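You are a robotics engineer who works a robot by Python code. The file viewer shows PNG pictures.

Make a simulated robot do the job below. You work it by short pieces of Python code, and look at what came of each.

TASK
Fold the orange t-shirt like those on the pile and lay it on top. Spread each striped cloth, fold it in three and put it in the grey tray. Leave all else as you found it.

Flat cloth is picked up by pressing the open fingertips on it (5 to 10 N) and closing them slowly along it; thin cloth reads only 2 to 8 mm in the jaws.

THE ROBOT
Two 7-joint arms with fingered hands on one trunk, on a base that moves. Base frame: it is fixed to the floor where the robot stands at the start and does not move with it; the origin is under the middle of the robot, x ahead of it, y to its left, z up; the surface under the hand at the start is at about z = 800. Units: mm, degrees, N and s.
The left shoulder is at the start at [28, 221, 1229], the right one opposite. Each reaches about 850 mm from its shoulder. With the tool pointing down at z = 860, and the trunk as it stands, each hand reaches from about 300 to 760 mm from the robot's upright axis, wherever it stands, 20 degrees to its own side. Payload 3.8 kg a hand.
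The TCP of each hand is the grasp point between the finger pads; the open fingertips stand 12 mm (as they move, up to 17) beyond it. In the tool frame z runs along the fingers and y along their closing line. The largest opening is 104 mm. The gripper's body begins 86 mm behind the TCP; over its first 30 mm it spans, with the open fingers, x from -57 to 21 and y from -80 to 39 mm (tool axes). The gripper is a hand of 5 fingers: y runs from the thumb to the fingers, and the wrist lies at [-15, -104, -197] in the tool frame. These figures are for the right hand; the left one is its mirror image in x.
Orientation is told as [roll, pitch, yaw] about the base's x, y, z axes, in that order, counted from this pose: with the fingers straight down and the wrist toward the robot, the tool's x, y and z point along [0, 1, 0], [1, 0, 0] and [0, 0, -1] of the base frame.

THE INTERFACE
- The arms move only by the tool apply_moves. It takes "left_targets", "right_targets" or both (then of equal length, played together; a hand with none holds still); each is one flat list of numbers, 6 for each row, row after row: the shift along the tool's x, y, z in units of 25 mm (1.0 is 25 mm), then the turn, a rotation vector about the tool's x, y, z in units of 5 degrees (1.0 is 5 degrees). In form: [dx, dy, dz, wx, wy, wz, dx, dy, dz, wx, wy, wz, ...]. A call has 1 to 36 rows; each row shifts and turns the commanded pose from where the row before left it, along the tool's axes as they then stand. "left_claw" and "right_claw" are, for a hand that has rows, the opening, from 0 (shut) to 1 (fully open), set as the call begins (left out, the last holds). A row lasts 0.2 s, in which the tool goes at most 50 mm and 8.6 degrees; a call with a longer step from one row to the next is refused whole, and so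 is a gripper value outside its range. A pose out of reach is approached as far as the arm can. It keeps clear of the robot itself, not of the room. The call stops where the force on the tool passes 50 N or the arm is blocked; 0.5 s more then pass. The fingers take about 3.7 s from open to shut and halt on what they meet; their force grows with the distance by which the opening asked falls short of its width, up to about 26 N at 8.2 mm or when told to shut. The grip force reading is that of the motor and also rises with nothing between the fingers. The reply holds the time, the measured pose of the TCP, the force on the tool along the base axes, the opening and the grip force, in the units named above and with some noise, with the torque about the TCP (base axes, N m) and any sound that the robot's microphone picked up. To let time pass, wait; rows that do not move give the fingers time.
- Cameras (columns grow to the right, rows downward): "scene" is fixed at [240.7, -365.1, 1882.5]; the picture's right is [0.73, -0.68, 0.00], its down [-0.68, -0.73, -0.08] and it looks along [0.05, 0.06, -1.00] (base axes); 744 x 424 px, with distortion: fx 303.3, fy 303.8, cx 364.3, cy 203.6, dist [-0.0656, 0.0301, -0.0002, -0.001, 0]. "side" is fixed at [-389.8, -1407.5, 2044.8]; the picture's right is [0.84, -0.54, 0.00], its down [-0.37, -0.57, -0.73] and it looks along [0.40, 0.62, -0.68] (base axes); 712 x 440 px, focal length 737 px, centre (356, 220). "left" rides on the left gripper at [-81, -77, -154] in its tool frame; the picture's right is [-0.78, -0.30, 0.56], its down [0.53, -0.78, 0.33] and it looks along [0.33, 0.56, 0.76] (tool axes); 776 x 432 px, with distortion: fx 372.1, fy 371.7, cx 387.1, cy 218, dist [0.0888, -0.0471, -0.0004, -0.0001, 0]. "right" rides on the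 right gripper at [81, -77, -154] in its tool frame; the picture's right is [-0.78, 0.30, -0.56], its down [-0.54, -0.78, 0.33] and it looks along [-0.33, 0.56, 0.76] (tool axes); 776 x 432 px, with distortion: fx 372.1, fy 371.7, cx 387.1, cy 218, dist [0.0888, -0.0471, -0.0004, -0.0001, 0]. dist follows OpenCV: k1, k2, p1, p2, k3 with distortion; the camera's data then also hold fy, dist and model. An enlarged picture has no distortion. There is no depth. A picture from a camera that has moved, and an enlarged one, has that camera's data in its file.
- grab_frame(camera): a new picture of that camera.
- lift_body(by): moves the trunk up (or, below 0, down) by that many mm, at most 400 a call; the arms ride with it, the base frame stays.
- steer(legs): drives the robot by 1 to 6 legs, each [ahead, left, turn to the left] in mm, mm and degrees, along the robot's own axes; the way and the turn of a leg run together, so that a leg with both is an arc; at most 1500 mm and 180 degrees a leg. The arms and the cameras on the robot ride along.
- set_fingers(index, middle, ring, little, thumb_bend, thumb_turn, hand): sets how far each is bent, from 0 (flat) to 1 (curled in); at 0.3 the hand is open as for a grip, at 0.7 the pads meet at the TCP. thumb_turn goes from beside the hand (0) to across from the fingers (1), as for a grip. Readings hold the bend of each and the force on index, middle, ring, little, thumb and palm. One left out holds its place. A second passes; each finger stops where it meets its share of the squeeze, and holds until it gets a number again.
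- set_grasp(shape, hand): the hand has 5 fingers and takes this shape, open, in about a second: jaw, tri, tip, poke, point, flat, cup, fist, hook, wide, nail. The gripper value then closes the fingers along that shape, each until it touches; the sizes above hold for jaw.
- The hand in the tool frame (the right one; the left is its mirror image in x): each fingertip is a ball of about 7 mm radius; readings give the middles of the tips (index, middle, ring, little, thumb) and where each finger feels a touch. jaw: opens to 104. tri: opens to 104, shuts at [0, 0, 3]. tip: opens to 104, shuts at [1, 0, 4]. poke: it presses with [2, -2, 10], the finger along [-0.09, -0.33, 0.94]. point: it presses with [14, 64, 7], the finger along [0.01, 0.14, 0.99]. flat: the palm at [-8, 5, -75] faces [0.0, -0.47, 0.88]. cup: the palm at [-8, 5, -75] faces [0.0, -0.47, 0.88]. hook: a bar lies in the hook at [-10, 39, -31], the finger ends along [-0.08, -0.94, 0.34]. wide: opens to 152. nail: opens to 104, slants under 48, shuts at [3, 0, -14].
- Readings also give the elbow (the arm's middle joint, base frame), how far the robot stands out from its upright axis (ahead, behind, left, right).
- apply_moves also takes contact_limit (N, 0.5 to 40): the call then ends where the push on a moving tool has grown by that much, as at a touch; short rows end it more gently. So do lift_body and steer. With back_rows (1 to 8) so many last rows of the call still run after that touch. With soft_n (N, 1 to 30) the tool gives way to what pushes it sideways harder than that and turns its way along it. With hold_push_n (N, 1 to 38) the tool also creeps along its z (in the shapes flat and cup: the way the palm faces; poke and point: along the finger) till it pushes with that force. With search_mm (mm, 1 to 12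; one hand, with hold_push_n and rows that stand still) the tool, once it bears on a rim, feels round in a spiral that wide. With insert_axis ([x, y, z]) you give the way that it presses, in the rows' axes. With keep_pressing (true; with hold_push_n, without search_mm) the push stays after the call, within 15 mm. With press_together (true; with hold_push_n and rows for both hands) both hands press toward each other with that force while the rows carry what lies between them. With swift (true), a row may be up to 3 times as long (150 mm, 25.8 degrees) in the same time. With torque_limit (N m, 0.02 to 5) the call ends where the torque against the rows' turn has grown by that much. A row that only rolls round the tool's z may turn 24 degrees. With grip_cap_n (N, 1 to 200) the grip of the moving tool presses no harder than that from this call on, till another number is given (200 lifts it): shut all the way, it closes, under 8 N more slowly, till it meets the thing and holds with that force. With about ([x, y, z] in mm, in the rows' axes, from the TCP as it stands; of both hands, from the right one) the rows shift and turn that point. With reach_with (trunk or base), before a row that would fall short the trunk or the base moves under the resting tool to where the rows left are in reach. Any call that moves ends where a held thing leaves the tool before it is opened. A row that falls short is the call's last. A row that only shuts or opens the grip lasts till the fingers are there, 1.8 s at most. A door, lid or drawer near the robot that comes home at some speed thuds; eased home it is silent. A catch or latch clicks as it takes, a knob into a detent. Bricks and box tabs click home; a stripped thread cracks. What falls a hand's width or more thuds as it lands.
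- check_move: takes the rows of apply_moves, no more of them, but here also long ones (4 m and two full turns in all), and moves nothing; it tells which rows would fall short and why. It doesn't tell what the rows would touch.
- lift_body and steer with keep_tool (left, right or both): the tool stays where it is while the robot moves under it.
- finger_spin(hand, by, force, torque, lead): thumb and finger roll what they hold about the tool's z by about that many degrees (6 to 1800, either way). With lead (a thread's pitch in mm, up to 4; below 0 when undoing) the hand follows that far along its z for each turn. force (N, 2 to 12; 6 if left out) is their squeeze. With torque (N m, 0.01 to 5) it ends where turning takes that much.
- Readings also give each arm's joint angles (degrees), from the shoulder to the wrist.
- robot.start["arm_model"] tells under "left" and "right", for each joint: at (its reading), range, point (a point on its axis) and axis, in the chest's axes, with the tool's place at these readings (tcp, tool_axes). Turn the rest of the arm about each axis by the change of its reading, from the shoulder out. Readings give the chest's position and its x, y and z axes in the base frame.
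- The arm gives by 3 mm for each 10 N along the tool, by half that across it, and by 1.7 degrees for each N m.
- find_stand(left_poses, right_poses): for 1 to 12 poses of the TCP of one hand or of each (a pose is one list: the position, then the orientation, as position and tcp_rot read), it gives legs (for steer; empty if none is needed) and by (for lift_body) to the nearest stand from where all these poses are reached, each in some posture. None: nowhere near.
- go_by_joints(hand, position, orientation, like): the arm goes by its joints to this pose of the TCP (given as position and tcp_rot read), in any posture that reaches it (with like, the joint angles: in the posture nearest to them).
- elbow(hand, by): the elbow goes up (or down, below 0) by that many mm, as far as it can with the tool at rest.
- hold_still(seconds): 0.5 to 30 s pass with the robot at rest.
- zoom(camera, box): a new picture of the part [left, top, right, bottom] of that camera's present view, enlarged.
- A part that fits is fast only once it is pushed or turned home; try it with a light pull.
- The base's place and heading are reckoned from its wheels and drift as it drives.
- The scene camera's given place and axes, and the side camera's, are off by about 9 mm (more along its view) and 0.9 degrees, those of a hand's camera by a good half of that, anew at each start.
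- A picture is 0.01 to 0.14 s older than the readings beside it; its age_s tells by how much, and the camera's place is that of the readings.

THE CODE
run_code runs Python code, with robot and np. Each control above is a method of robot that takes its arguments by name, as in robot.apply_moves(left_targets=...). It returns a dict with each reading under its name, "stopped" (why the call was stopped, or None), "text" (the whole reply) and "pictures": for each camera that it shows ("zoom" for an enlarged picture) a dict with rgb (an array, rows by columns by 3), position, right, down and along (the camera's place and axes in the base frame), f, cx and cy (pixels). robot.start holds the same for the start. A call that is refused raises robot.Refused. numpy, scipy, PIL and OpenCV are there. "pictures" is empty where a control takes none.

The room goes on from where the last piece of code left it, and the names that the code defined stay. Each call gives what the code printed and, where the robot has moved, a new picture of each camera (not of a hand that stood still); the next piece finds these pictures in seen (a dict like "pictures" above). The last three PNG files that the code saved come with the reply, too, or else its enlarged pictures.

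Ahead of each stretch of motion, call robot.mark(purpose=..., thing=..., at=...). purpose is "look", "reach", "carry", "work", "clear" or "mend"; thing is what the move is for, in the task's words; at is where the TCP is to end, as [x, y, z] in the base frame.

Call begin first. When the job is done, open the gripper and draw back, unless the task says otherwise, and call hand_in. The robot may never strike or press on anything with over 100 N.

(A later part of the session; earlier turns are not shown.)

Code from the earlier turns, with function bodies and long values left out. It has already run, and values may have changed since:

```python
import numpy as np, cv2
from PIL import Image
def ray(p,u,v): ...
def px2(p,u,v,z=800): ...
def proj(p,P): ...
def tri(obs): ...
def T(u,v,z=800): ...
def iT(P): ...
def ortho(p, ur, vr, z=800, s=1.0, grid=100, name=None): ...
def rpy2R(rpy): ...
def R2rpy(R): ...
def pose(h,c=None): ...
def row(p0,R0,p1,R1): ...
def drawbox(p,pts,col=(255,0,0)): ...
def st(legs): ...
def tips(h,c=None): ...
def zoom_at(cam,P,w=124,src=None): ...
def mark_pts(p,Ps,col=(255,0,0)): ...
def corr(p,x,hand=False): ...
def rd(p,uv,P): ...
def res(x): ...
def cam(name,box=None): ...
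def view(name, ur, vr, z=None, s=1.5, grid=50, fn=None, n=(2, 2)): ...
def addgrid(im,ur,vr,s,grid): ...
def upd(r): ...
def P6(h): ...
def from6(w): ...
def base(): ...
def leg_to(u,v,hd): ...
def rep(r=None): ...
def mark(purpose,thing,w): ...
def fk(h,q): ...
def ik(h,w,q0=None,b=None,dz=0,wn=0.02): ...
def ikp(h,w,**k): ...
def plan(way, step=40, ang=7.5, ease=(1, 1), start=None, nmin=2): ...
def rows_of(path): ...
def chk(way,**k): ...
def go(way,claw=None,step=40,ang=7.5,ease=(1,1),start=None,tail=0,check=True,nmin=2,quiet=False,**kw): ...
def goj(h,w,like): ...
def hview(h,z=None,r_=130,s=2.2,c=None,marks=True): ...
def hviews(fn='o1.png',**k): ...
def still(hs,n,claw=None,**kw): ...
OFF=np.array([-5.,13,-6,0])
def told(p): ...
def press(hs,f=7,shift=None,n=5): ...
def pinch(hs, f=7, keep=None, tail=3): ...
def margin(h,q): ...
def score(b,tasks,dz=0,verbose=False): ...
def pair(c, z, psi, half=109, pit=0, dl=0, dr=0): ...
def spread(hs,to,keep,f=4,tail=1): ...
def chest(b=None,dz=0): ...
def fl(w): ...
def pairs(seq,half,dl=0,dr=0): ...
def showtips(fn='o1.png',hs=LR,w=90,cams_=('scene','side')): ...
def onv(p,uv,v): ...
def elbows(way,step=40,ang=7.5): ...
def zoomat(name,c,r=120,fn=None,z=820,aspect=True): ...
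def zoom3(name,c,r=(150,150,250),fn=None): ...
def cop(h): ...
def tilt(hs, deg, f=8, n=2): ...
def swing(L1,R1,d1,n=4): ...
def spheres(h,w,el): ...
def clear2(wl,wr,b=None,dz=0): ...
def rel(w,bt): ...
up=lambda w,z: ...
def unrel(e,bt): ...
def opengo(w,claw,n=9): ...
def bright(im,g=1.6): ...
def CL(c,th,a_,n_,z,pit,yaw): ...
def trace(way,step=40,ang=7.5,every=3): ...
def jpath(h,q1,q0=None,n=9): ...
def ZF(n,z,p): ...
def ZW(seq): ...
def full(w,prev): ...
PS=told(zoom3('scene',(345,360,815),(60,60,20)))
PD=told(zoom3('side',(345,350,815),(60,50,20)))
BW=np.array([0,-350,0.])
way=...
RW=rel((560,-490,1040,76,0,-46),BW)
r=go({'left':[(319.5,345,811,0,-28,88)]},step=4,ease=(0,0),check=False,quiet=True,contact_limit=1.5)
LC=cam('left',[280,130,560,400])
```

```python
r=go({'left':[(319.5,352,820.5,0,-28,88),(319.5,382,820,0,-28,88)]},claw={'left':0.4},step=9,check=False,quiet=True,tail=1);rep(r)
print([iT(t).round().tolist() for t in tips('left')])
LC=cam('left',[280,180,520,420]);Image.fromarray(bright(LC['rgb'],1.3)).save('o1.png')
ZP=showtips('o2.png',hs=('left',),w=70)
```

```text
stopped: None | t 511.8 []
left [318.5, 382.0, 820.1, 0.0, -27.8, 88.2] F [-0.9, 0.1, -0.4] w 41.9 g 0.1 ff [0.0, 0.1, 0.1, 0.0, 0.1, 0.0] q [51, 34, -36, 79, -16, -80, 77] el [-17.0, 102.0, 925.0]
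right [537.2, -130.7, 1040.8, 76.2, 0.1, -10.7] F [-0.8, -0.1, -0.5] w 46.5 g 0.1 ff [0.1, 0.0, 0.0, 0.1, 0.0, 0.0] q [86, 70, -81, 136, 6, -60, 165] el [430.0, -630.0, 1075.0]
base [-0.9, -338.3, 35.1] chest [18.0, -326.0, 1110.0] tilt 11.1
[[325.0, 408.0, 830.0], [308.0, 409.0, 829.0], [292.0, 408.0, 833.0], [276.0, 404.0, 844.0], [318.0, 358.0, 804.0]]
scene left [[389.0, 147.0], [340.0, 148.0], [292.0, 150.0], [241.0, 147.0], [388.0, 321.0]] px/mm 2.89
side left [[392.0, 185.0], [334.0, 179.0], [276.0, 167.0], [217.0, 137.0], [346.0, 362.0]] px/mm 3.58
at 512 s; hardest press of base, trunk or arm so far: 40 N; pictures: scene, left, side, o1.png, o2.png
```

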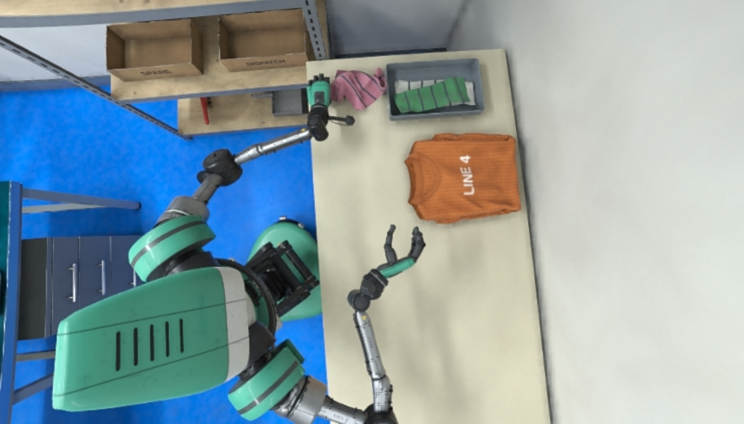

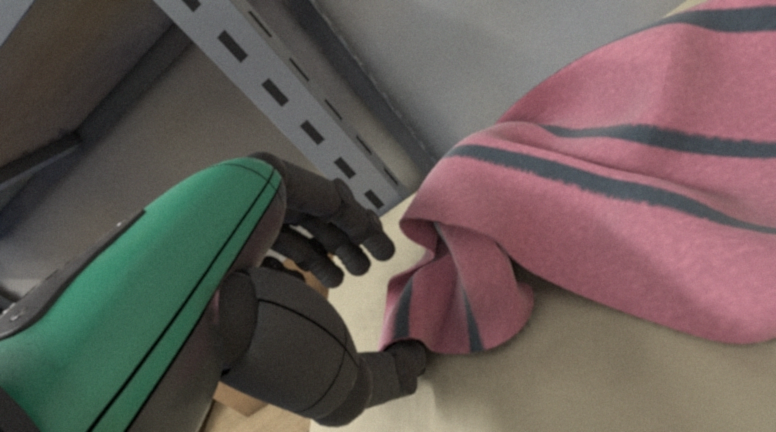

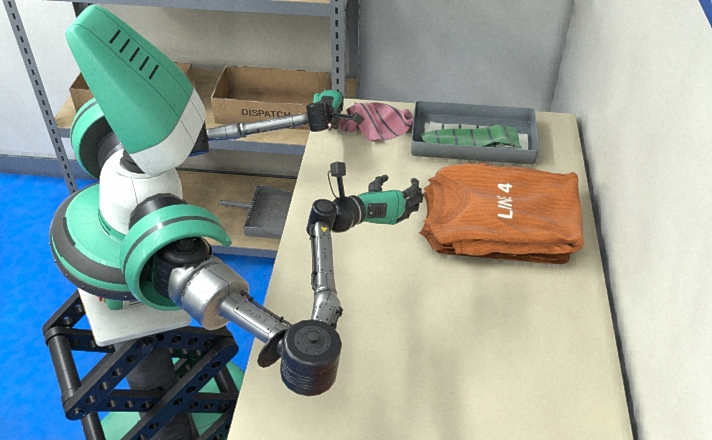

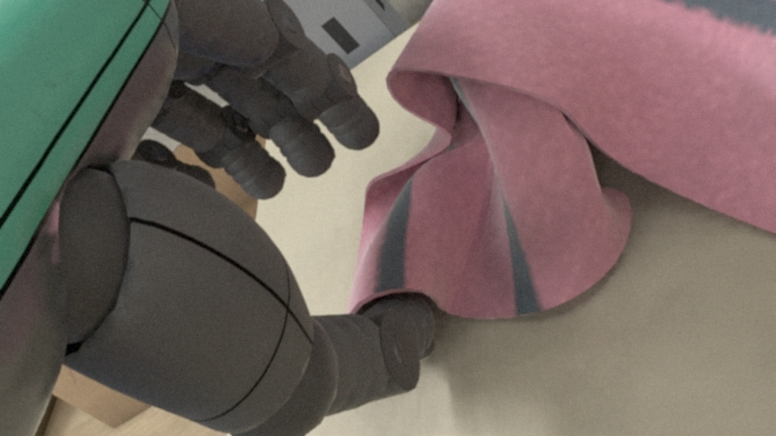

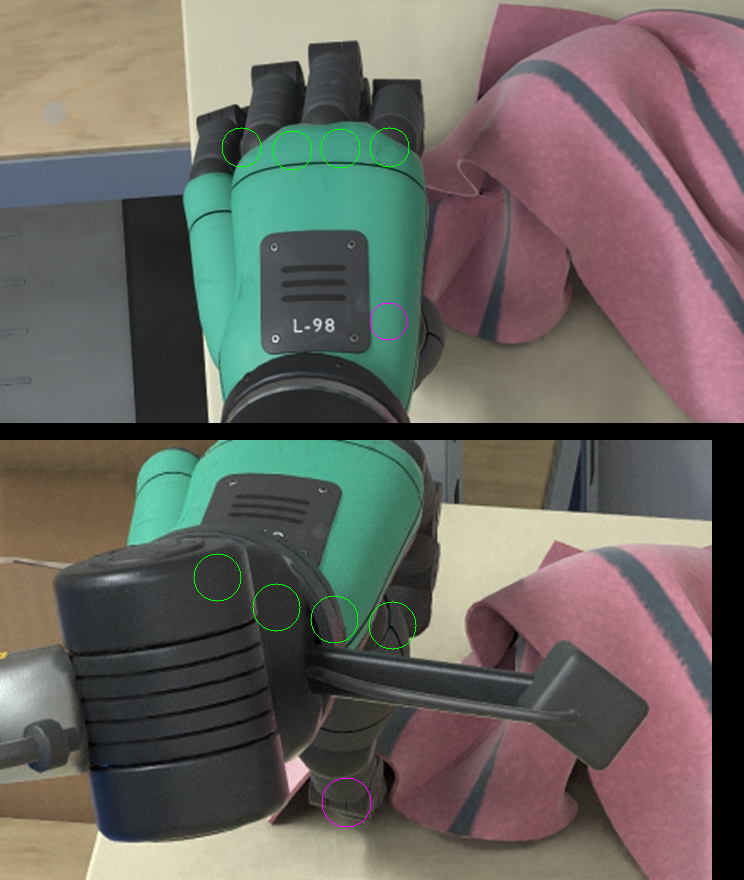

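```python
r=go({'left':[(318.5,388,820.5,0,-28,88)]},step=6,ease=(0,0),check=False,quiet=True)
a=bright(cam('left',[280,180,520,420])['rgb'],1.3)
r=go({'left':[(318,371,813.5,0,-28,88)]},claw={'left':0.},nmin=8,ease=(0,0),check=False,quiet=True,tail=3);rep(r)
print([iT(t).round().tolist() for t in tips('left')])
b=bright(cam('left',[280,180,520,420])['rgb'],1.3)
mark('carry','pink striped cloth',(450,0,1290))
r=go({'left':[(321,368,865,0,-30,86)]},step=20,check=False)
c=bright(cam('left',[280,180,520,420])['rgb'],1.3);Image.fromarray(np.hstack([a,b])).save('o1.png');Image.fromarray(c).save('o2.png')
zoom3('side',(350,370,850),(80,60,40),'o3.png');
```

```text
stopped: None | t 515.3 []
left [317.3, 370.5, 813.2, 0.0, -28.4, 87.8] F [-0.9, 0.0, 0.2] w 0.0 g 26.2 ff [0.0, 0.0, 0.0, 0.0, 0.0, 0.1] q [49, 34, -37, 81, -17, -80, 78] el [-22.0, 99.0, 919.0]
right [537.2, -130.7, 1040.8, 76.2, 0.1, -10.7] F [-0.7, 0.1, -0.4] w 46.5 g 0.2 ff [0.1, 0.0, 0.0, 0.1, 0.0, 0.0] q [86, 70, -81, 136, 6, -60, 165] el [430.0, -630.0, 1075.0]
base [-0.9, -338.3, 35.1] chest [18.0, -326.0, 1110.0] tilt 11.1
[[323.0, 375.0, 812.0], [307.0, 374.0, 811.0], [291.0, 372.0, 811.0], [275.0, 368.0, 825.0], [315.0, 364.0, 806.0]]
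stopped: None | t 516.8 []
left [321.4, 368.5, 864.9, -0.1, -29.6, 85.9] F [-0.8, 0.1, -0.5] w 0.0 g 25.8 ff [0.1, 0.0, 0.1, 0.1, 0.0, 0.0] q [52, 37, -36, 86, -14, -84, 73] el [-24.0, 110.0, 932.0]
right [537.4, -130.6, 1040.7, 76.2, 0.1, -10.7] F [-0.5, 0.1, -0.1] w 46.5 g 0.2 ff [0.0, 0.0, 0.1, 0.1, 0.0, 0.1] q [86, 70, -81, 136, 6, -60, 165] el [430.0, -630.0, 1075.0]
base [-0.9, -338.3, 35.1] chest [18.0, -326.0, 1110.0] tilt 11.1
at 517 s; hardest press of base, trunk or arm so far: 40 N; pictures: scene, left, side, o1.png, o2.png, o3.png
```

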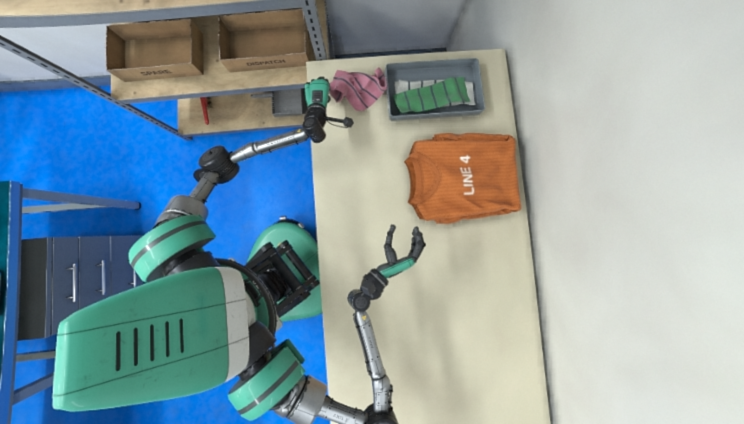

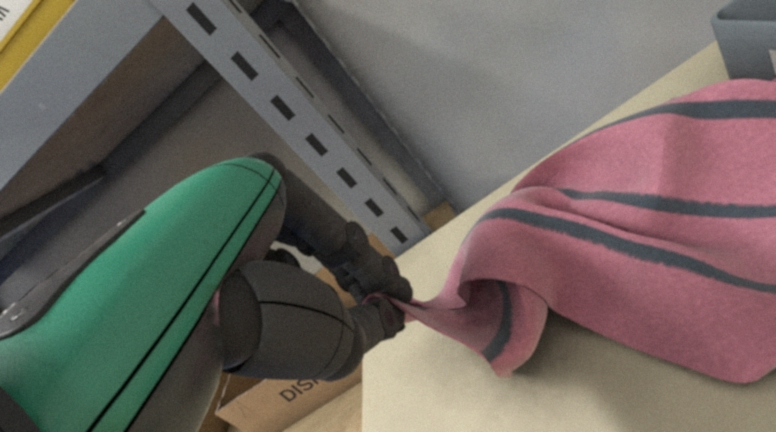

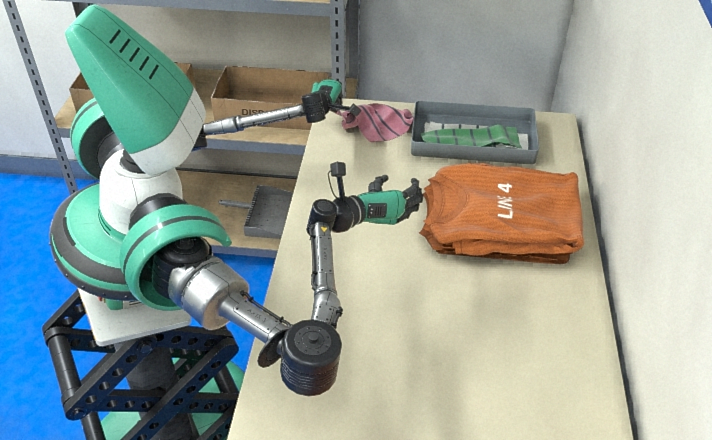

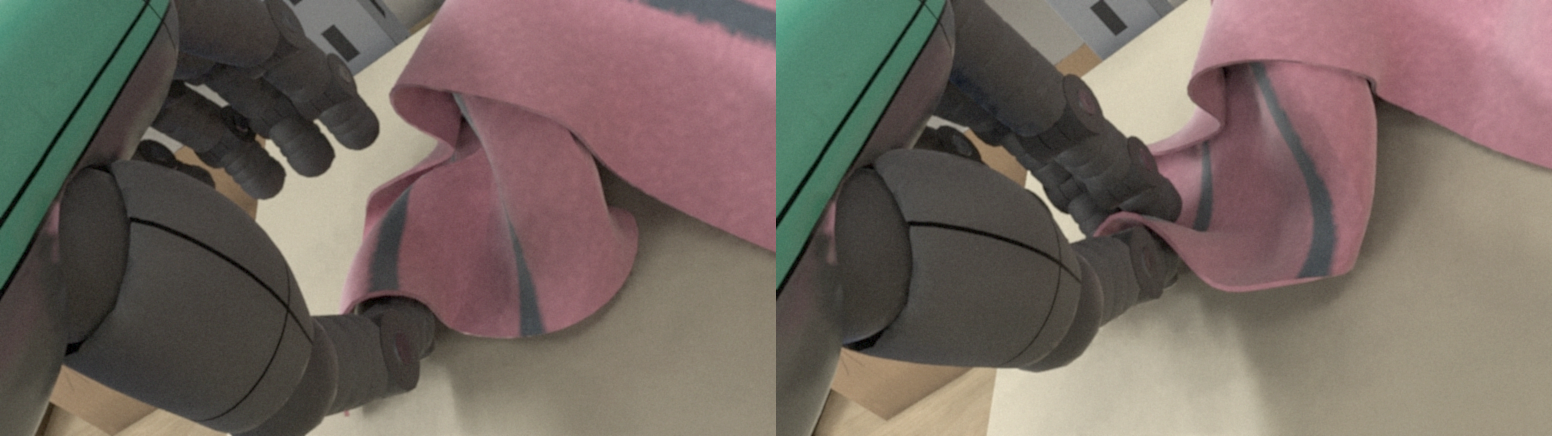

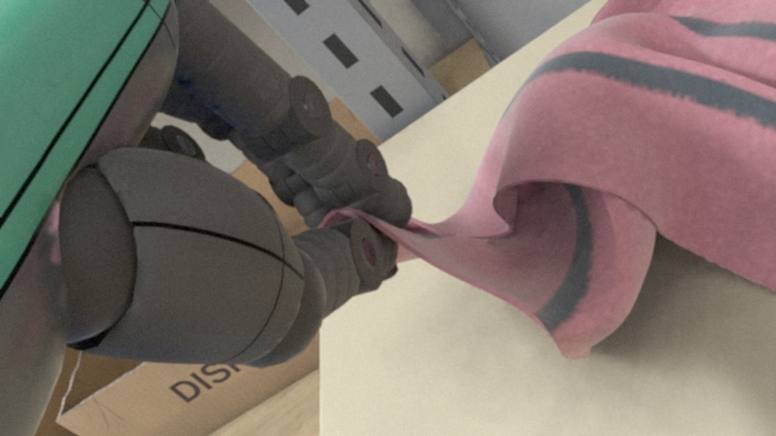

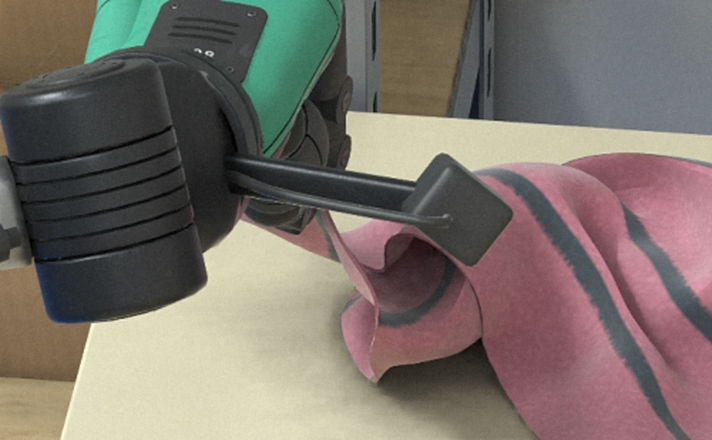

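```python
HG=rel((590,-335,1285,0,-45,-14),BW);print(np.round(HG))
way={'left':[(350,335,1000,0,-35,72),(410,230,1190,0,-42,48),(455,90,1275,0,-45,28),HG]}
ok=chk(way,step=45);trace(way,step=45,every=2)
```

```text
[ 473.   14. 1285.    0.  -45.   21.]
rows 16 ['every row is in reach']
left [324, 366, 880, 0, -30, 85] [52, 37, -35, 88, -14, -84, 72] [-26, 112, 935] 0
left [339, 350, 951, 0, -33, 77] [55, 39, -33, 96, -10, -84, 63] [-26, 121, 948] 0
left [359, 323, 1033, 0, -36, 68] [60, 38, -30, 102, -5, -84, 53] [-14, 129, 965] 0
left [381, 287, 1110, 0, -39, 59] [67, 36, -29, 104, 1, -84, 44] [10, 132, 987] 0
left [406, 240, 1179, 0, -42, 50] [75, 31, -28, 105, 8, -85, 37] [41, 131, 1015] 0
left [430, 176, 1235, 0, -44, 39] [83, 27, -29, 104, 15, -85, 33] [70, 124, 1043] 0
left [452, 100, 1272, 0, -45, 29] [89, 21, -31, 104, 21, -86, 33] [98, 111, 1069] 0
left [470, 29, 1284, 0, -45, 22] [93, 16, -35, 103, 23, -86, 35] [120, 94, 1086] 0
left [473, 14, 1285, 0, -45, 21] [94, 15, -36, 104, 24, -87, 36] [124, 91, 1090] 0
at 517 s; hardest press of base, trunk or arm so far: 40 N; pictures: scene, side
```

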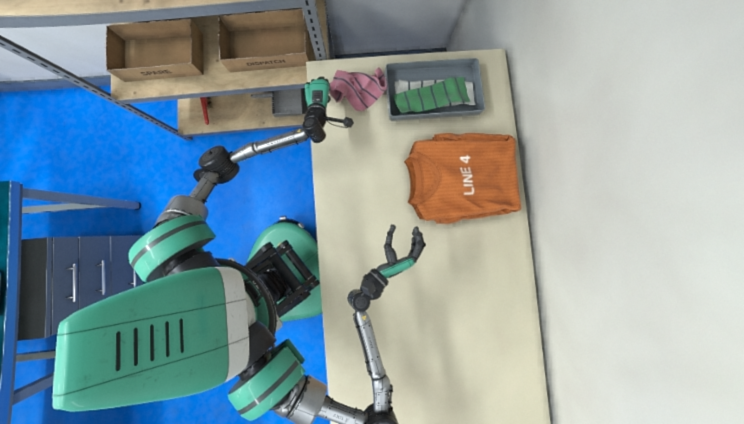

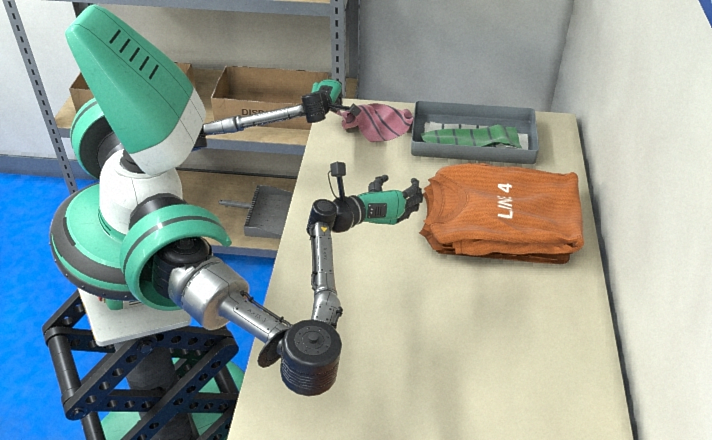

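```python
mark('carry','pink striped cloth',HG)
r=go(way,step=42,tail=2)
WZ=zoom3('side',(473,14,1080),(140,140,220),'o1.png')
```

```text
rows 17 ['every row is in reach']
stopped: None | t 520.7 []
left [472.8, 12.3, 1283.4, 0.3, -44.9, 20.8] F [-1.2, 0.9, 0.0] w 0.0 g 26.4 ff [0.1, 0.0, 0.0, 0.0, 0.1, 0.0] q [93, 14, -36, 104, 23, -87, 35] el [126.0, 88.0, 1087.0]
right [537.1, -130.6, 1040.7, 76.2, 0.1, -10.6] F [-0.7, 0.3, -0.4] w 46.5 g 0.0 ff [0.0, 0.0, 0.1, 0.0, 0.0, 0.0] q [86, 70, -81, 136, 6, -60, 165] el [430.0, -630.0, 1075.0]
base [-0.9, -338.3, 35.1] chest [18.0, -326.0, 1111.0] tilt 11.0
at 521 s; hardest press of base, trunk or arm so far: 40 N; pictures: scene, left, side, o1.png
```

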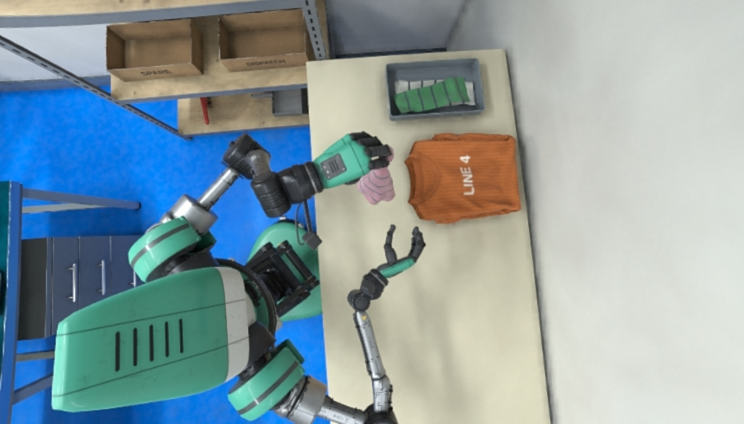

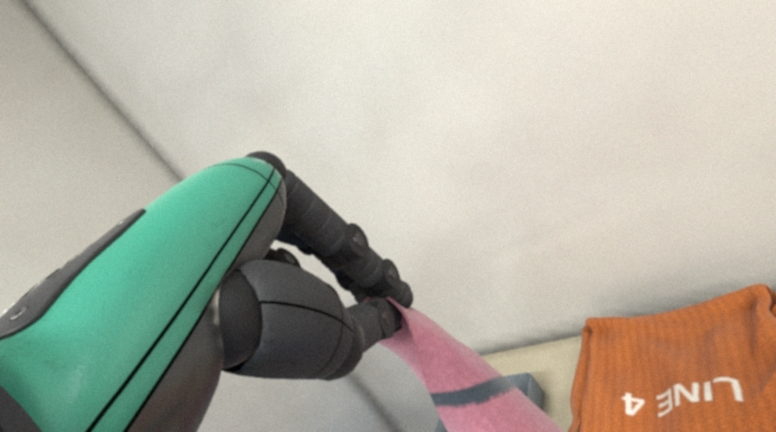

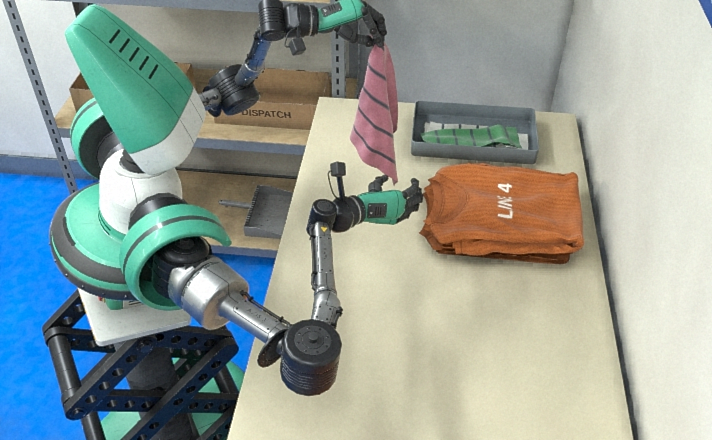

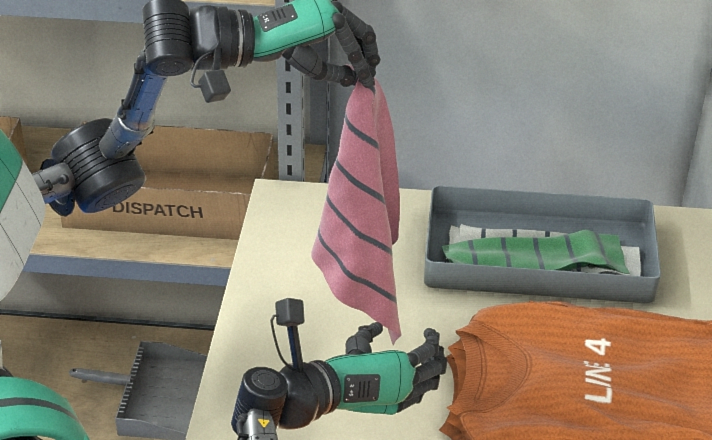

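```python
pz=told(WZ);print([np.round(onv(pz,(394,343),v)).tolist() for v in (-30,0,30)])
A1=zoom3('side',(473,14,1100),(70,70,190))['rgb'];A2=zoom3('scene',(473,14,1050),(90,90,60))['rgb']
if onv(pz,(394,343),30)[2]>878:
    mark('carry','pink striped cloth',(590,-335,1285))
    r=upd(robot.steer(legs=[leg_to(*BW)]));r=upd(robot.hold_still(seconds=1.0));rep(r)
    OFF[:3]=[-2,14,-6]
    WS=told(zoom3('side',(590,-335,1090),(80,80,200)));WC=told(zoom3('scene',(590,-345,1050),(100,100,60)))
    Image.fromarray(np.hstack([A1,WS['rgb']])).save('o1.png');Image.fromarray(np.hstack([A2,WC['rgb']])).save('o2.png')
```

```text
[[514.0, -30.0, 937.0], [513.0, 0.0, 911.0], [511.0, 30.0, 885.0]]
stopped: None | t 527.7 []
left [590.3, -332.9, 1283.8, 0.3, -45.0, -13.9] F [-0.3, 1.4, 0.1] w 0.0 g 26.0 ff [0.1, 0.1, 0.0, 0.0, 0.1, 0.1] q [93, 14, -35, 104, 23, -87, 35] el [348.0, -73.0, 1087.0]
right [561.6, -487.0, 1040.5, 76.2, 0.1, -45.4] F [-0.9, 0.6, -0.1] w 46.5 g 0.1 ff [0.0, 0.1, 0.0, 0.0, 0.0, 0.0] q [86, 70, -81, 136, 6, -60, 165] el [188.0, -837.0, 1075.0]
base [-4.8, -352.4, 0.3] chest [23.0, -352.0, 1111.0] tilt 11.0
at 528 s; hardest press of base, trunk or arm so far: 40 N; pictures: scene, right, left, side, o1.png, o2.png
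```

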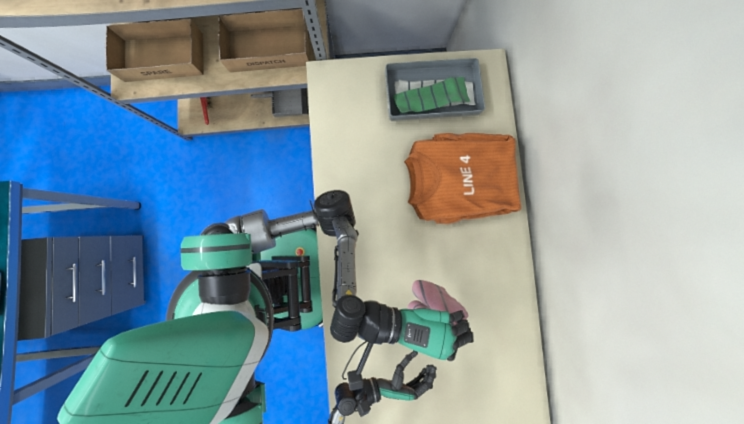

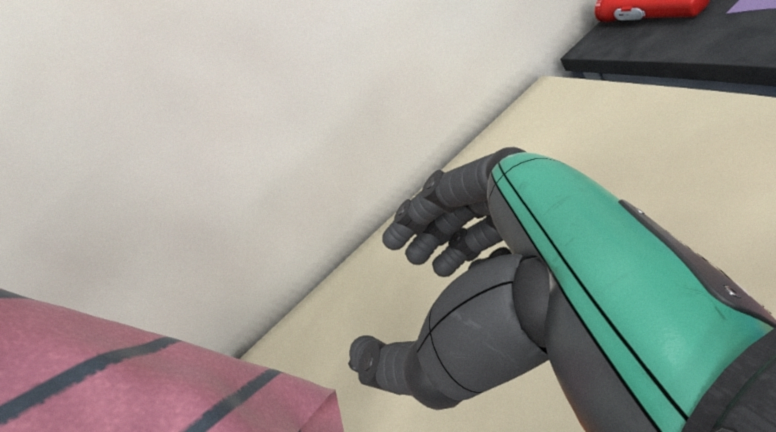

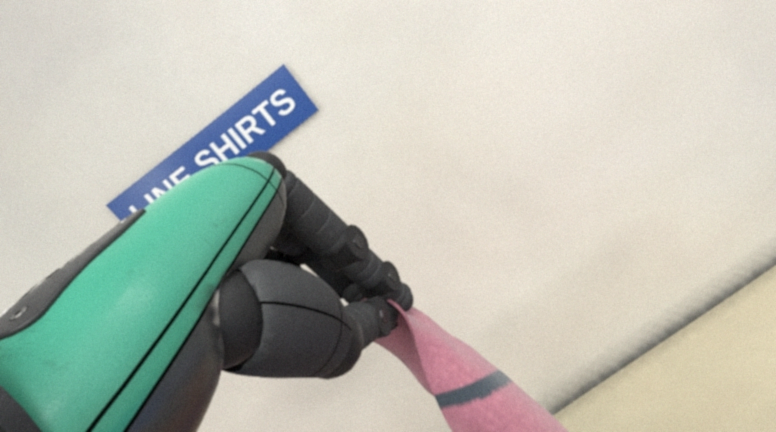

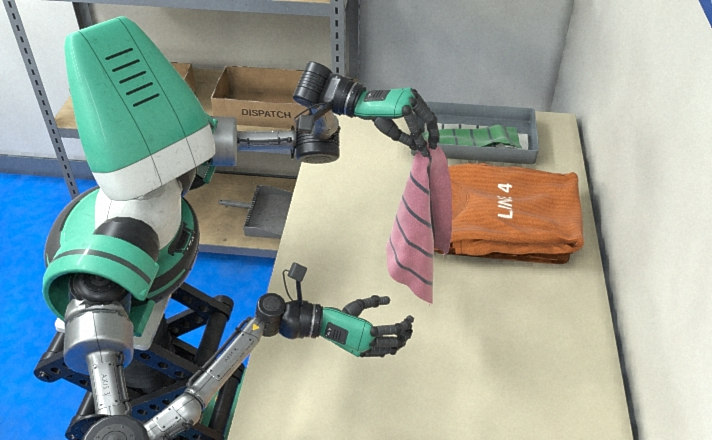

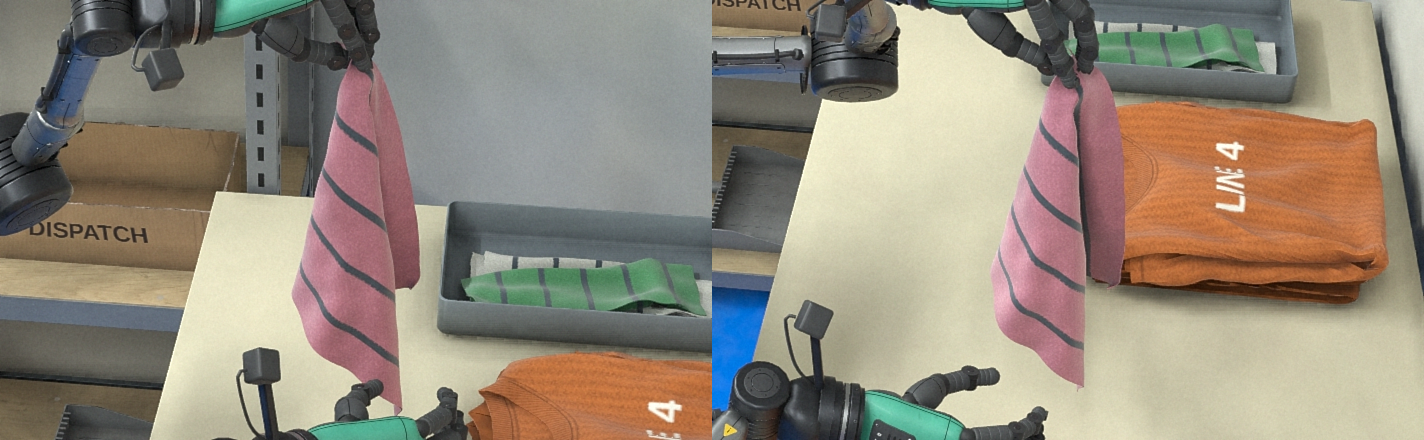

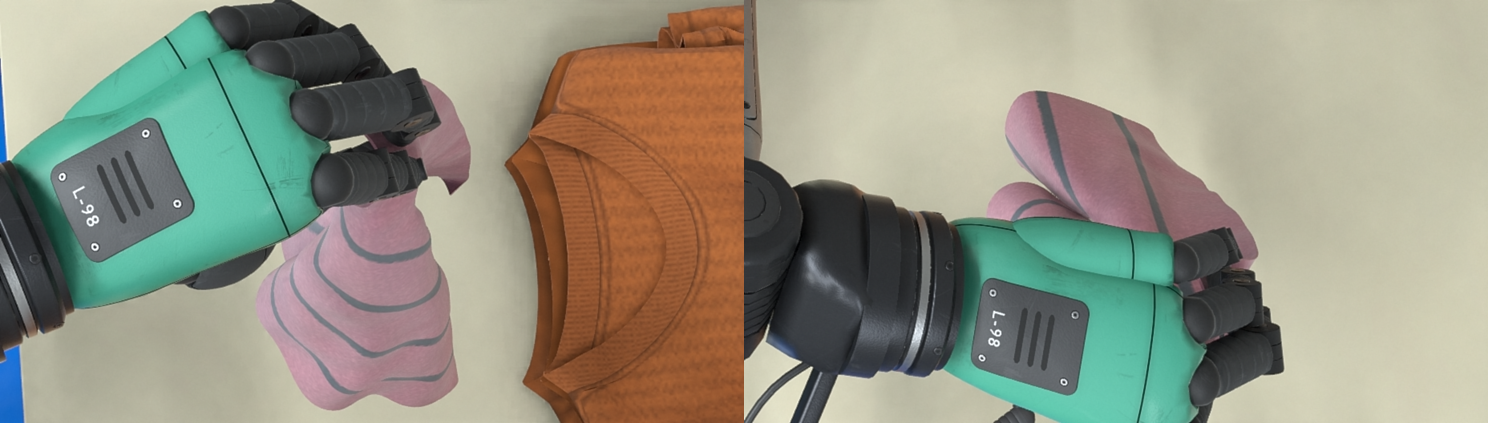

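```python
WS=told(zoom3('side',(585,-400,1060),(60,40,70)));Image.fromarray(WS['rgb']).save('o1.png')
RC=cam('right',[0,250,400,432]);Image.fromarray(RC['rgb']).save('o2.png')
ZP=showtips('o3.png',w=80,cams_=('side',))
```

```text
side left [[336.0, 318.0], [401.0, 247.0], [394.0, 212.0], [381.0, 106.0], [345.0, 286.0]] px/mm 5.3
side right [[480.0, 337.0], [458.0, 400.0], [431.0, 473.0], [373.0, 556.0], [263.0, 168.0]] px/mm 5.06
at 532 s; hardest press of base, trunk or arm so far: 40 N; pictures: o1.png, o2.png, o3.png
```

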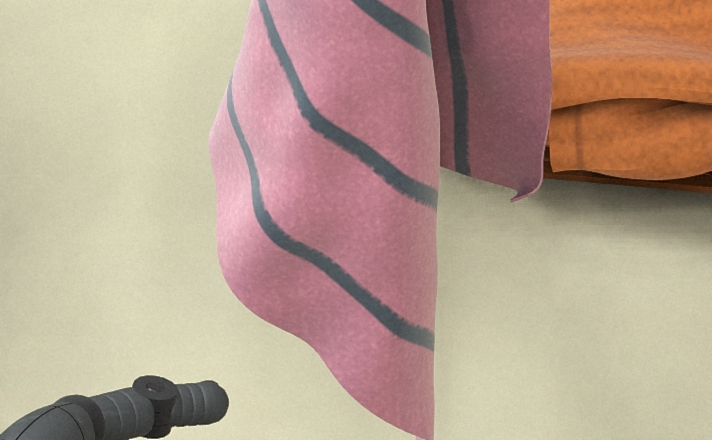

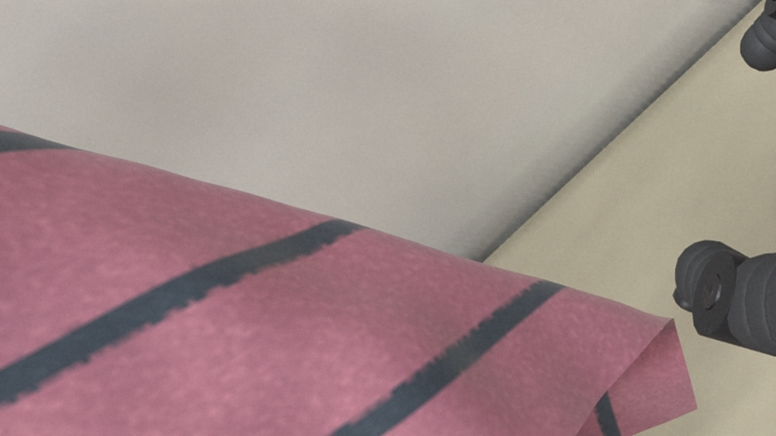

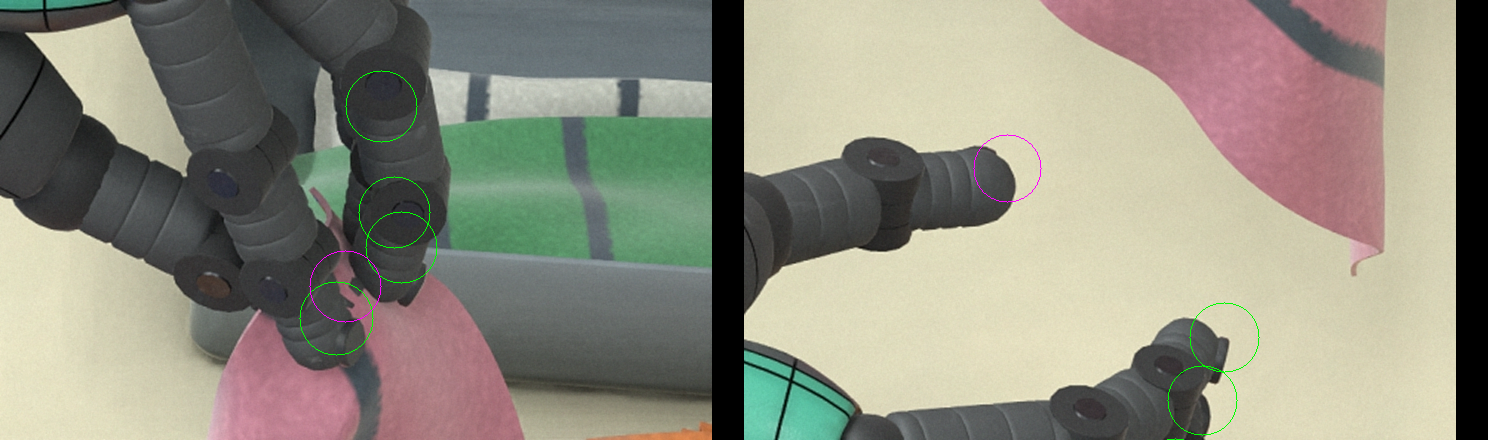

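```python
P2=ZP['side','right']
OFF[:3]=[-8,17,-6]
P2=told(cam('side',[400,265,450,310]));Image.fromarray(P2['rgb']).save('o1.png')
print(P2['rgb'].shape)
RC2=cam('right',[270,350,380,432]);Image.fromarray(RC2['rgb']).save('o2.png')
SC=told(cam('scene',[390,265,490,365]));Image.fromarray(SC['rgb']).save('o3.png')
```

```text
(440, 712, 3)
at 533 s; hardest press of base, trunk or arm so far: 40 N; pictures: o1.png, o2.png, o3.png
```

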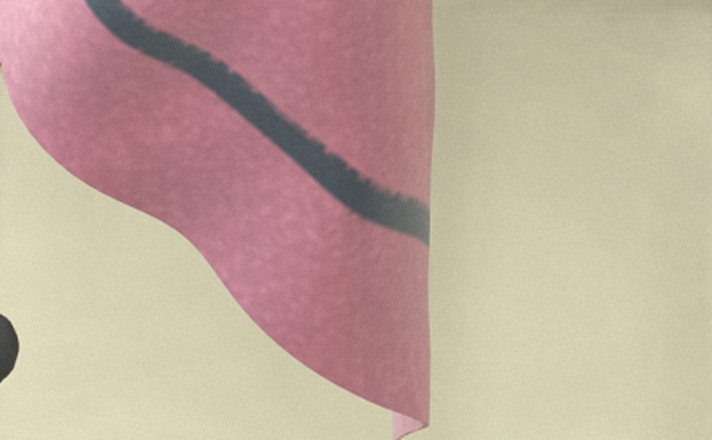

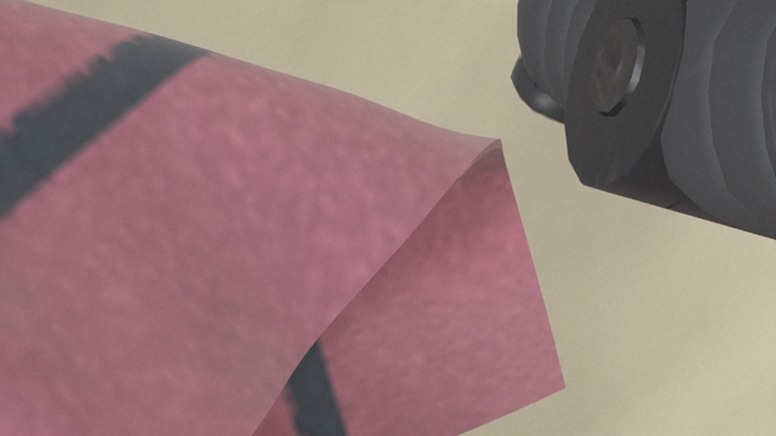

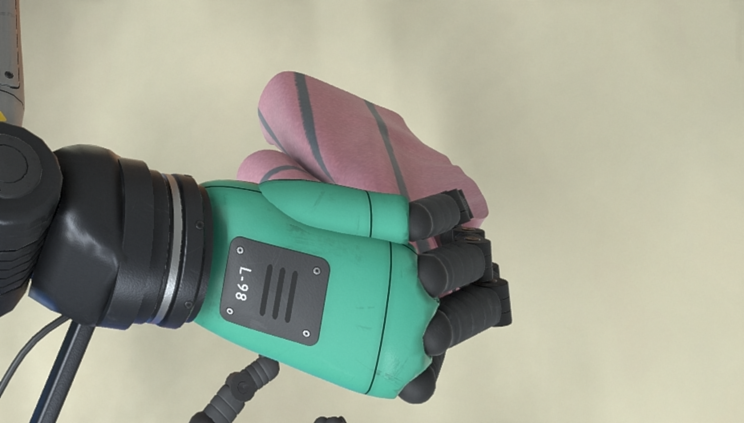

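```python
P3=told(cam('side',[405,275,455,315]));Image.fromarray(P3['rgb']).save('o1.png')
P2b=ZP['side','right'];P2b=dict(P2b);P2b['position']=P2b['position']+T(-6,3,0)
for nm,a_,b_ in [('turn',(1383-744,252),(500,140)),('tip2',(1354-744,275),(565,388)),('stripe5 end',(1383-744,68),(180,45))]:
    X,e=tri([(P2b,*a_),(RC2,*b_)]);print(nm,iT(X).round(),np.round(e,1),'dist from hand',np.linalg.norm(X-pose('left')[0]).round())
print([iT(t).round().tolist() for t in tips('right')],proj(P2b,tips('right')).round().tolist())
```

```text
turn [ 614. -407.  966.] [2.1 2.1] dist from hand 327.0
tip2 [ 609. -382.  927.] [1.8 1.8] dist from hand 360.0
stripe5 end [ 610. -400. 1017.] [2.4 2.4] dist from hand 276.0
[[587.0, -505.0, 1045.0], [584.0, -508.0, 1029.0], [580.0, -515.0, 1014.0], [570.0, -527.0, 1002.0], [542.0, -462.0, 1040.0]] [[510.0, 351.0], [488.0, 415.0], [461.0, 488.0], [403.0, 571.0], [291.0, 182.0]]
at 533 s; hardest press of base, trunk or arm so far: 40 N; pictures: o1.png
```

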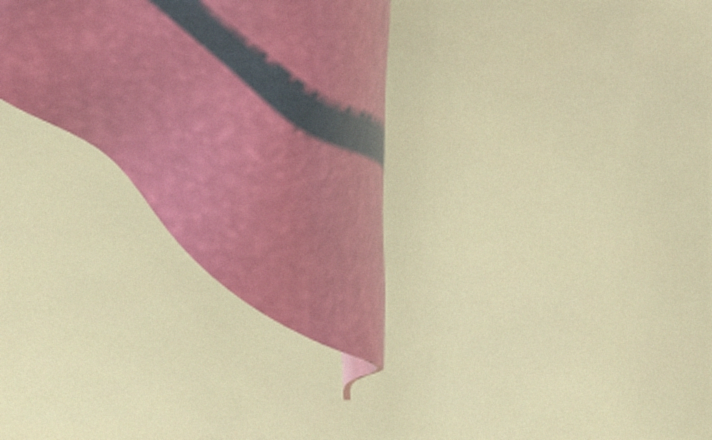

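```python
OFF[:3]=[-2,14,-6]
WS=told(zoom3('side',(620,-310,1060),(45,30,60)));Image.fromarray(bright(WS['rgb'],1.3)).save('o1.png')
SC=told(cam('scene',[400,270,480,330]));Image.fromarray(SC['rgb']).save('o2.png')
for z in (1020,): 
    a=ortho(SC,(500,700),(-420,-220),z,3.5,grid=20);Image.fromarray(a).save('o3.png')
```

```text
at 533 s; hardest press of base, trunk or arm so far: 40 N; pictures: o1.png, o2.png, o3.png
```

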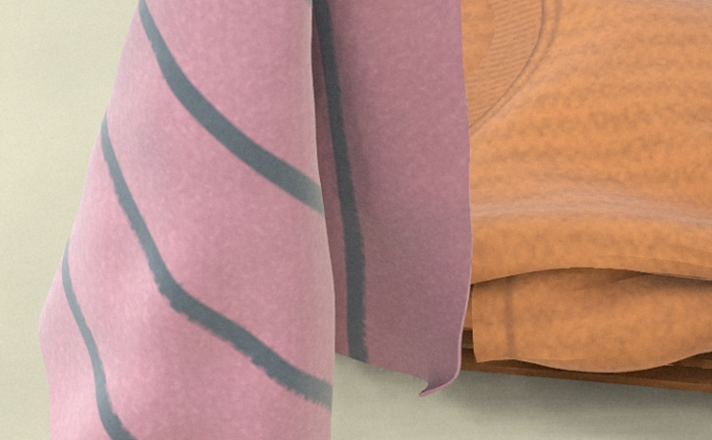

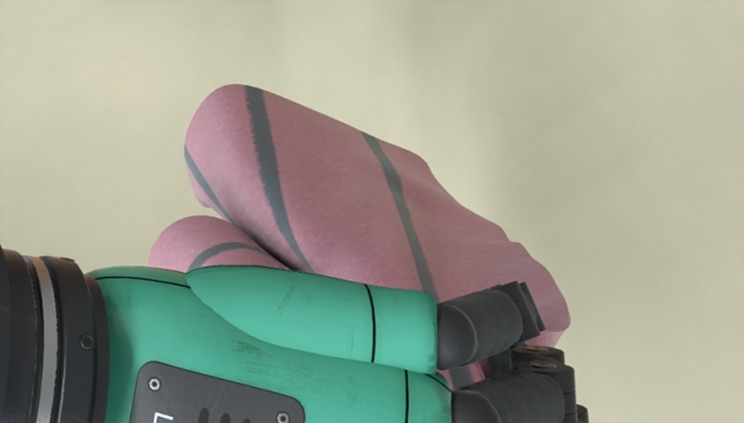

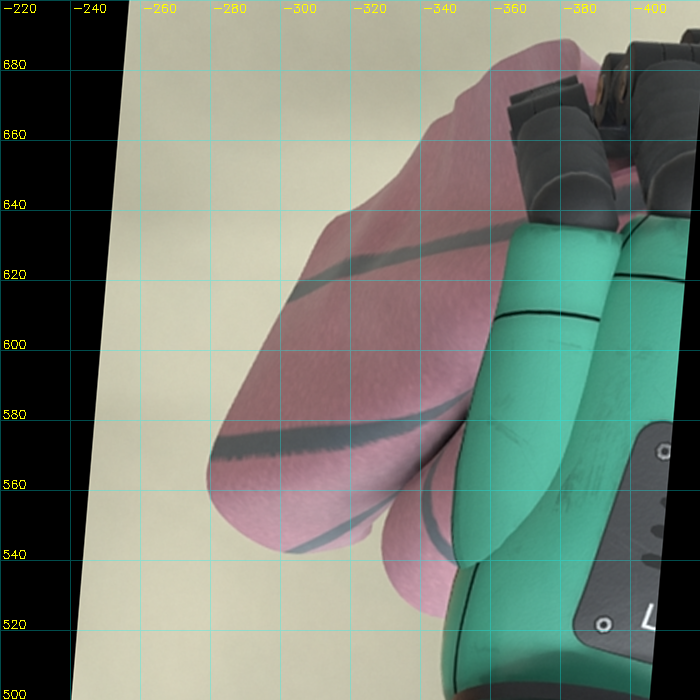

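```python
for nm,a_,b_ in [('stripe1 end',(358,360),(368,135)),('curl',(452,383),(427,160))]:
    X,e=tri([(WS,*a_),(SC,*b_)]);print(nm,iT(X).round(),np.round(e,1),np.linalg.norm(X-pose('left')[0]).round())
way={'left':[(575,-335,1285,0,-43,-46),(560,-335,1283,0,-40,-79)],'right':[(585,-485,1038,80,0,-24),(603,-475,1035,84,0,-2)]}
trace(way)
mark('reach','pink striped cloth',(600,-365,1035))
r=go(way,step=30,ang=6,tail=5)
WS=told(zoom3('side',(580,-370,1070),(70,50,90)));Image.fromarray(bright(WS['rgb'],1.2)).save('o1.png')
RC=cam('right',[100,130,500,432]);Image.fromarray(RC['rgb']).save('o2.png')
```

```text
stripe1 end [ 622. -307. 1004.] [1.7 1.7] 282.0
curl [ 647. -318. 1007.] [5.2 5.2] 283.0
left [589, -333, 1284, 0, -45, -16] [93, 16, -35, 104, 26, -85, 34] [347, -67, 1086] 0
left [580, -335, 1285, 0, -44, -36] [91, 22, -30, 101, 50, -73, 21] [338, -35, 1081] 0
left [570, -335, 1285, 0, -42, -57] [92, 23, -27, 90, 79, -69, -3] [335, -27, 1087] 0
left [561, -335, 1283, 0, -40, -76] [97, 20, -27, 73, 100, -77, -25] [341, -44, 1109] 0
left [560, -335, 1283, 0, -40, -79] [98, 19, -27, 70, 102, -79, -27] [342, -47, 1113] 0
right [564, -487, 1040, 76, 0, -44] [83, 71, -77, 135, 6, -57, 164] [184, -839, 1071] 0
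right [578, -486, 1039, 79, 0, -31] [74, 74, -69, 128, 9, -33, 158] [167, -845, 1063] 0
right [592, -483, 1037, 81, 0, -17] [71, 72, -66, 116, 39, -9, 126] [173, -841, 1056] 0
right [602, -476, 1035, 84, 0, -4] [64, 64, -55, 102, 135, -18, 26] [196, -824, 1026] 0
right [603, -475, 1035, 84, 0, -2] [62, 62, -52, 100, 136, -21, 24] [199, -819, 1019] 0
rows 13 ['every row is in reach']
stopped: None | t 536.6 []
left [559.7, -334.8, 1283.3, 0.0, -40.0, -78.9] F [0.7, -0.6, -0.4] w 0.0 g 25.5 ff [0.0, 0.0, 0.0, 0.0, 0.0, 0.0] q [95, 13, -18, 70, 93, -85, -26] el [349.0, -72.0, 1101.0]
right [603.2, -474.8, 1035.1, 83.9, 0.1, -2.1] F [-0.6, 0.5, -0.4] w 46.5 g 0.0 ff [0.0, 0.0, 0.0, 0.0, 0.0, 0.0] q [107, 66, -107, 101, 23, 17, 151] el [211.0, -827.0, 1110.0]
base [-4.8, -352.4, 0.3] chest [24.0, -352.0, 1110.0] tilt 11.0
at 537 s; hardest press of base, trunk or arm so far: 40 N; pictures: scene, right, left, side, o1.png, o2.png
```

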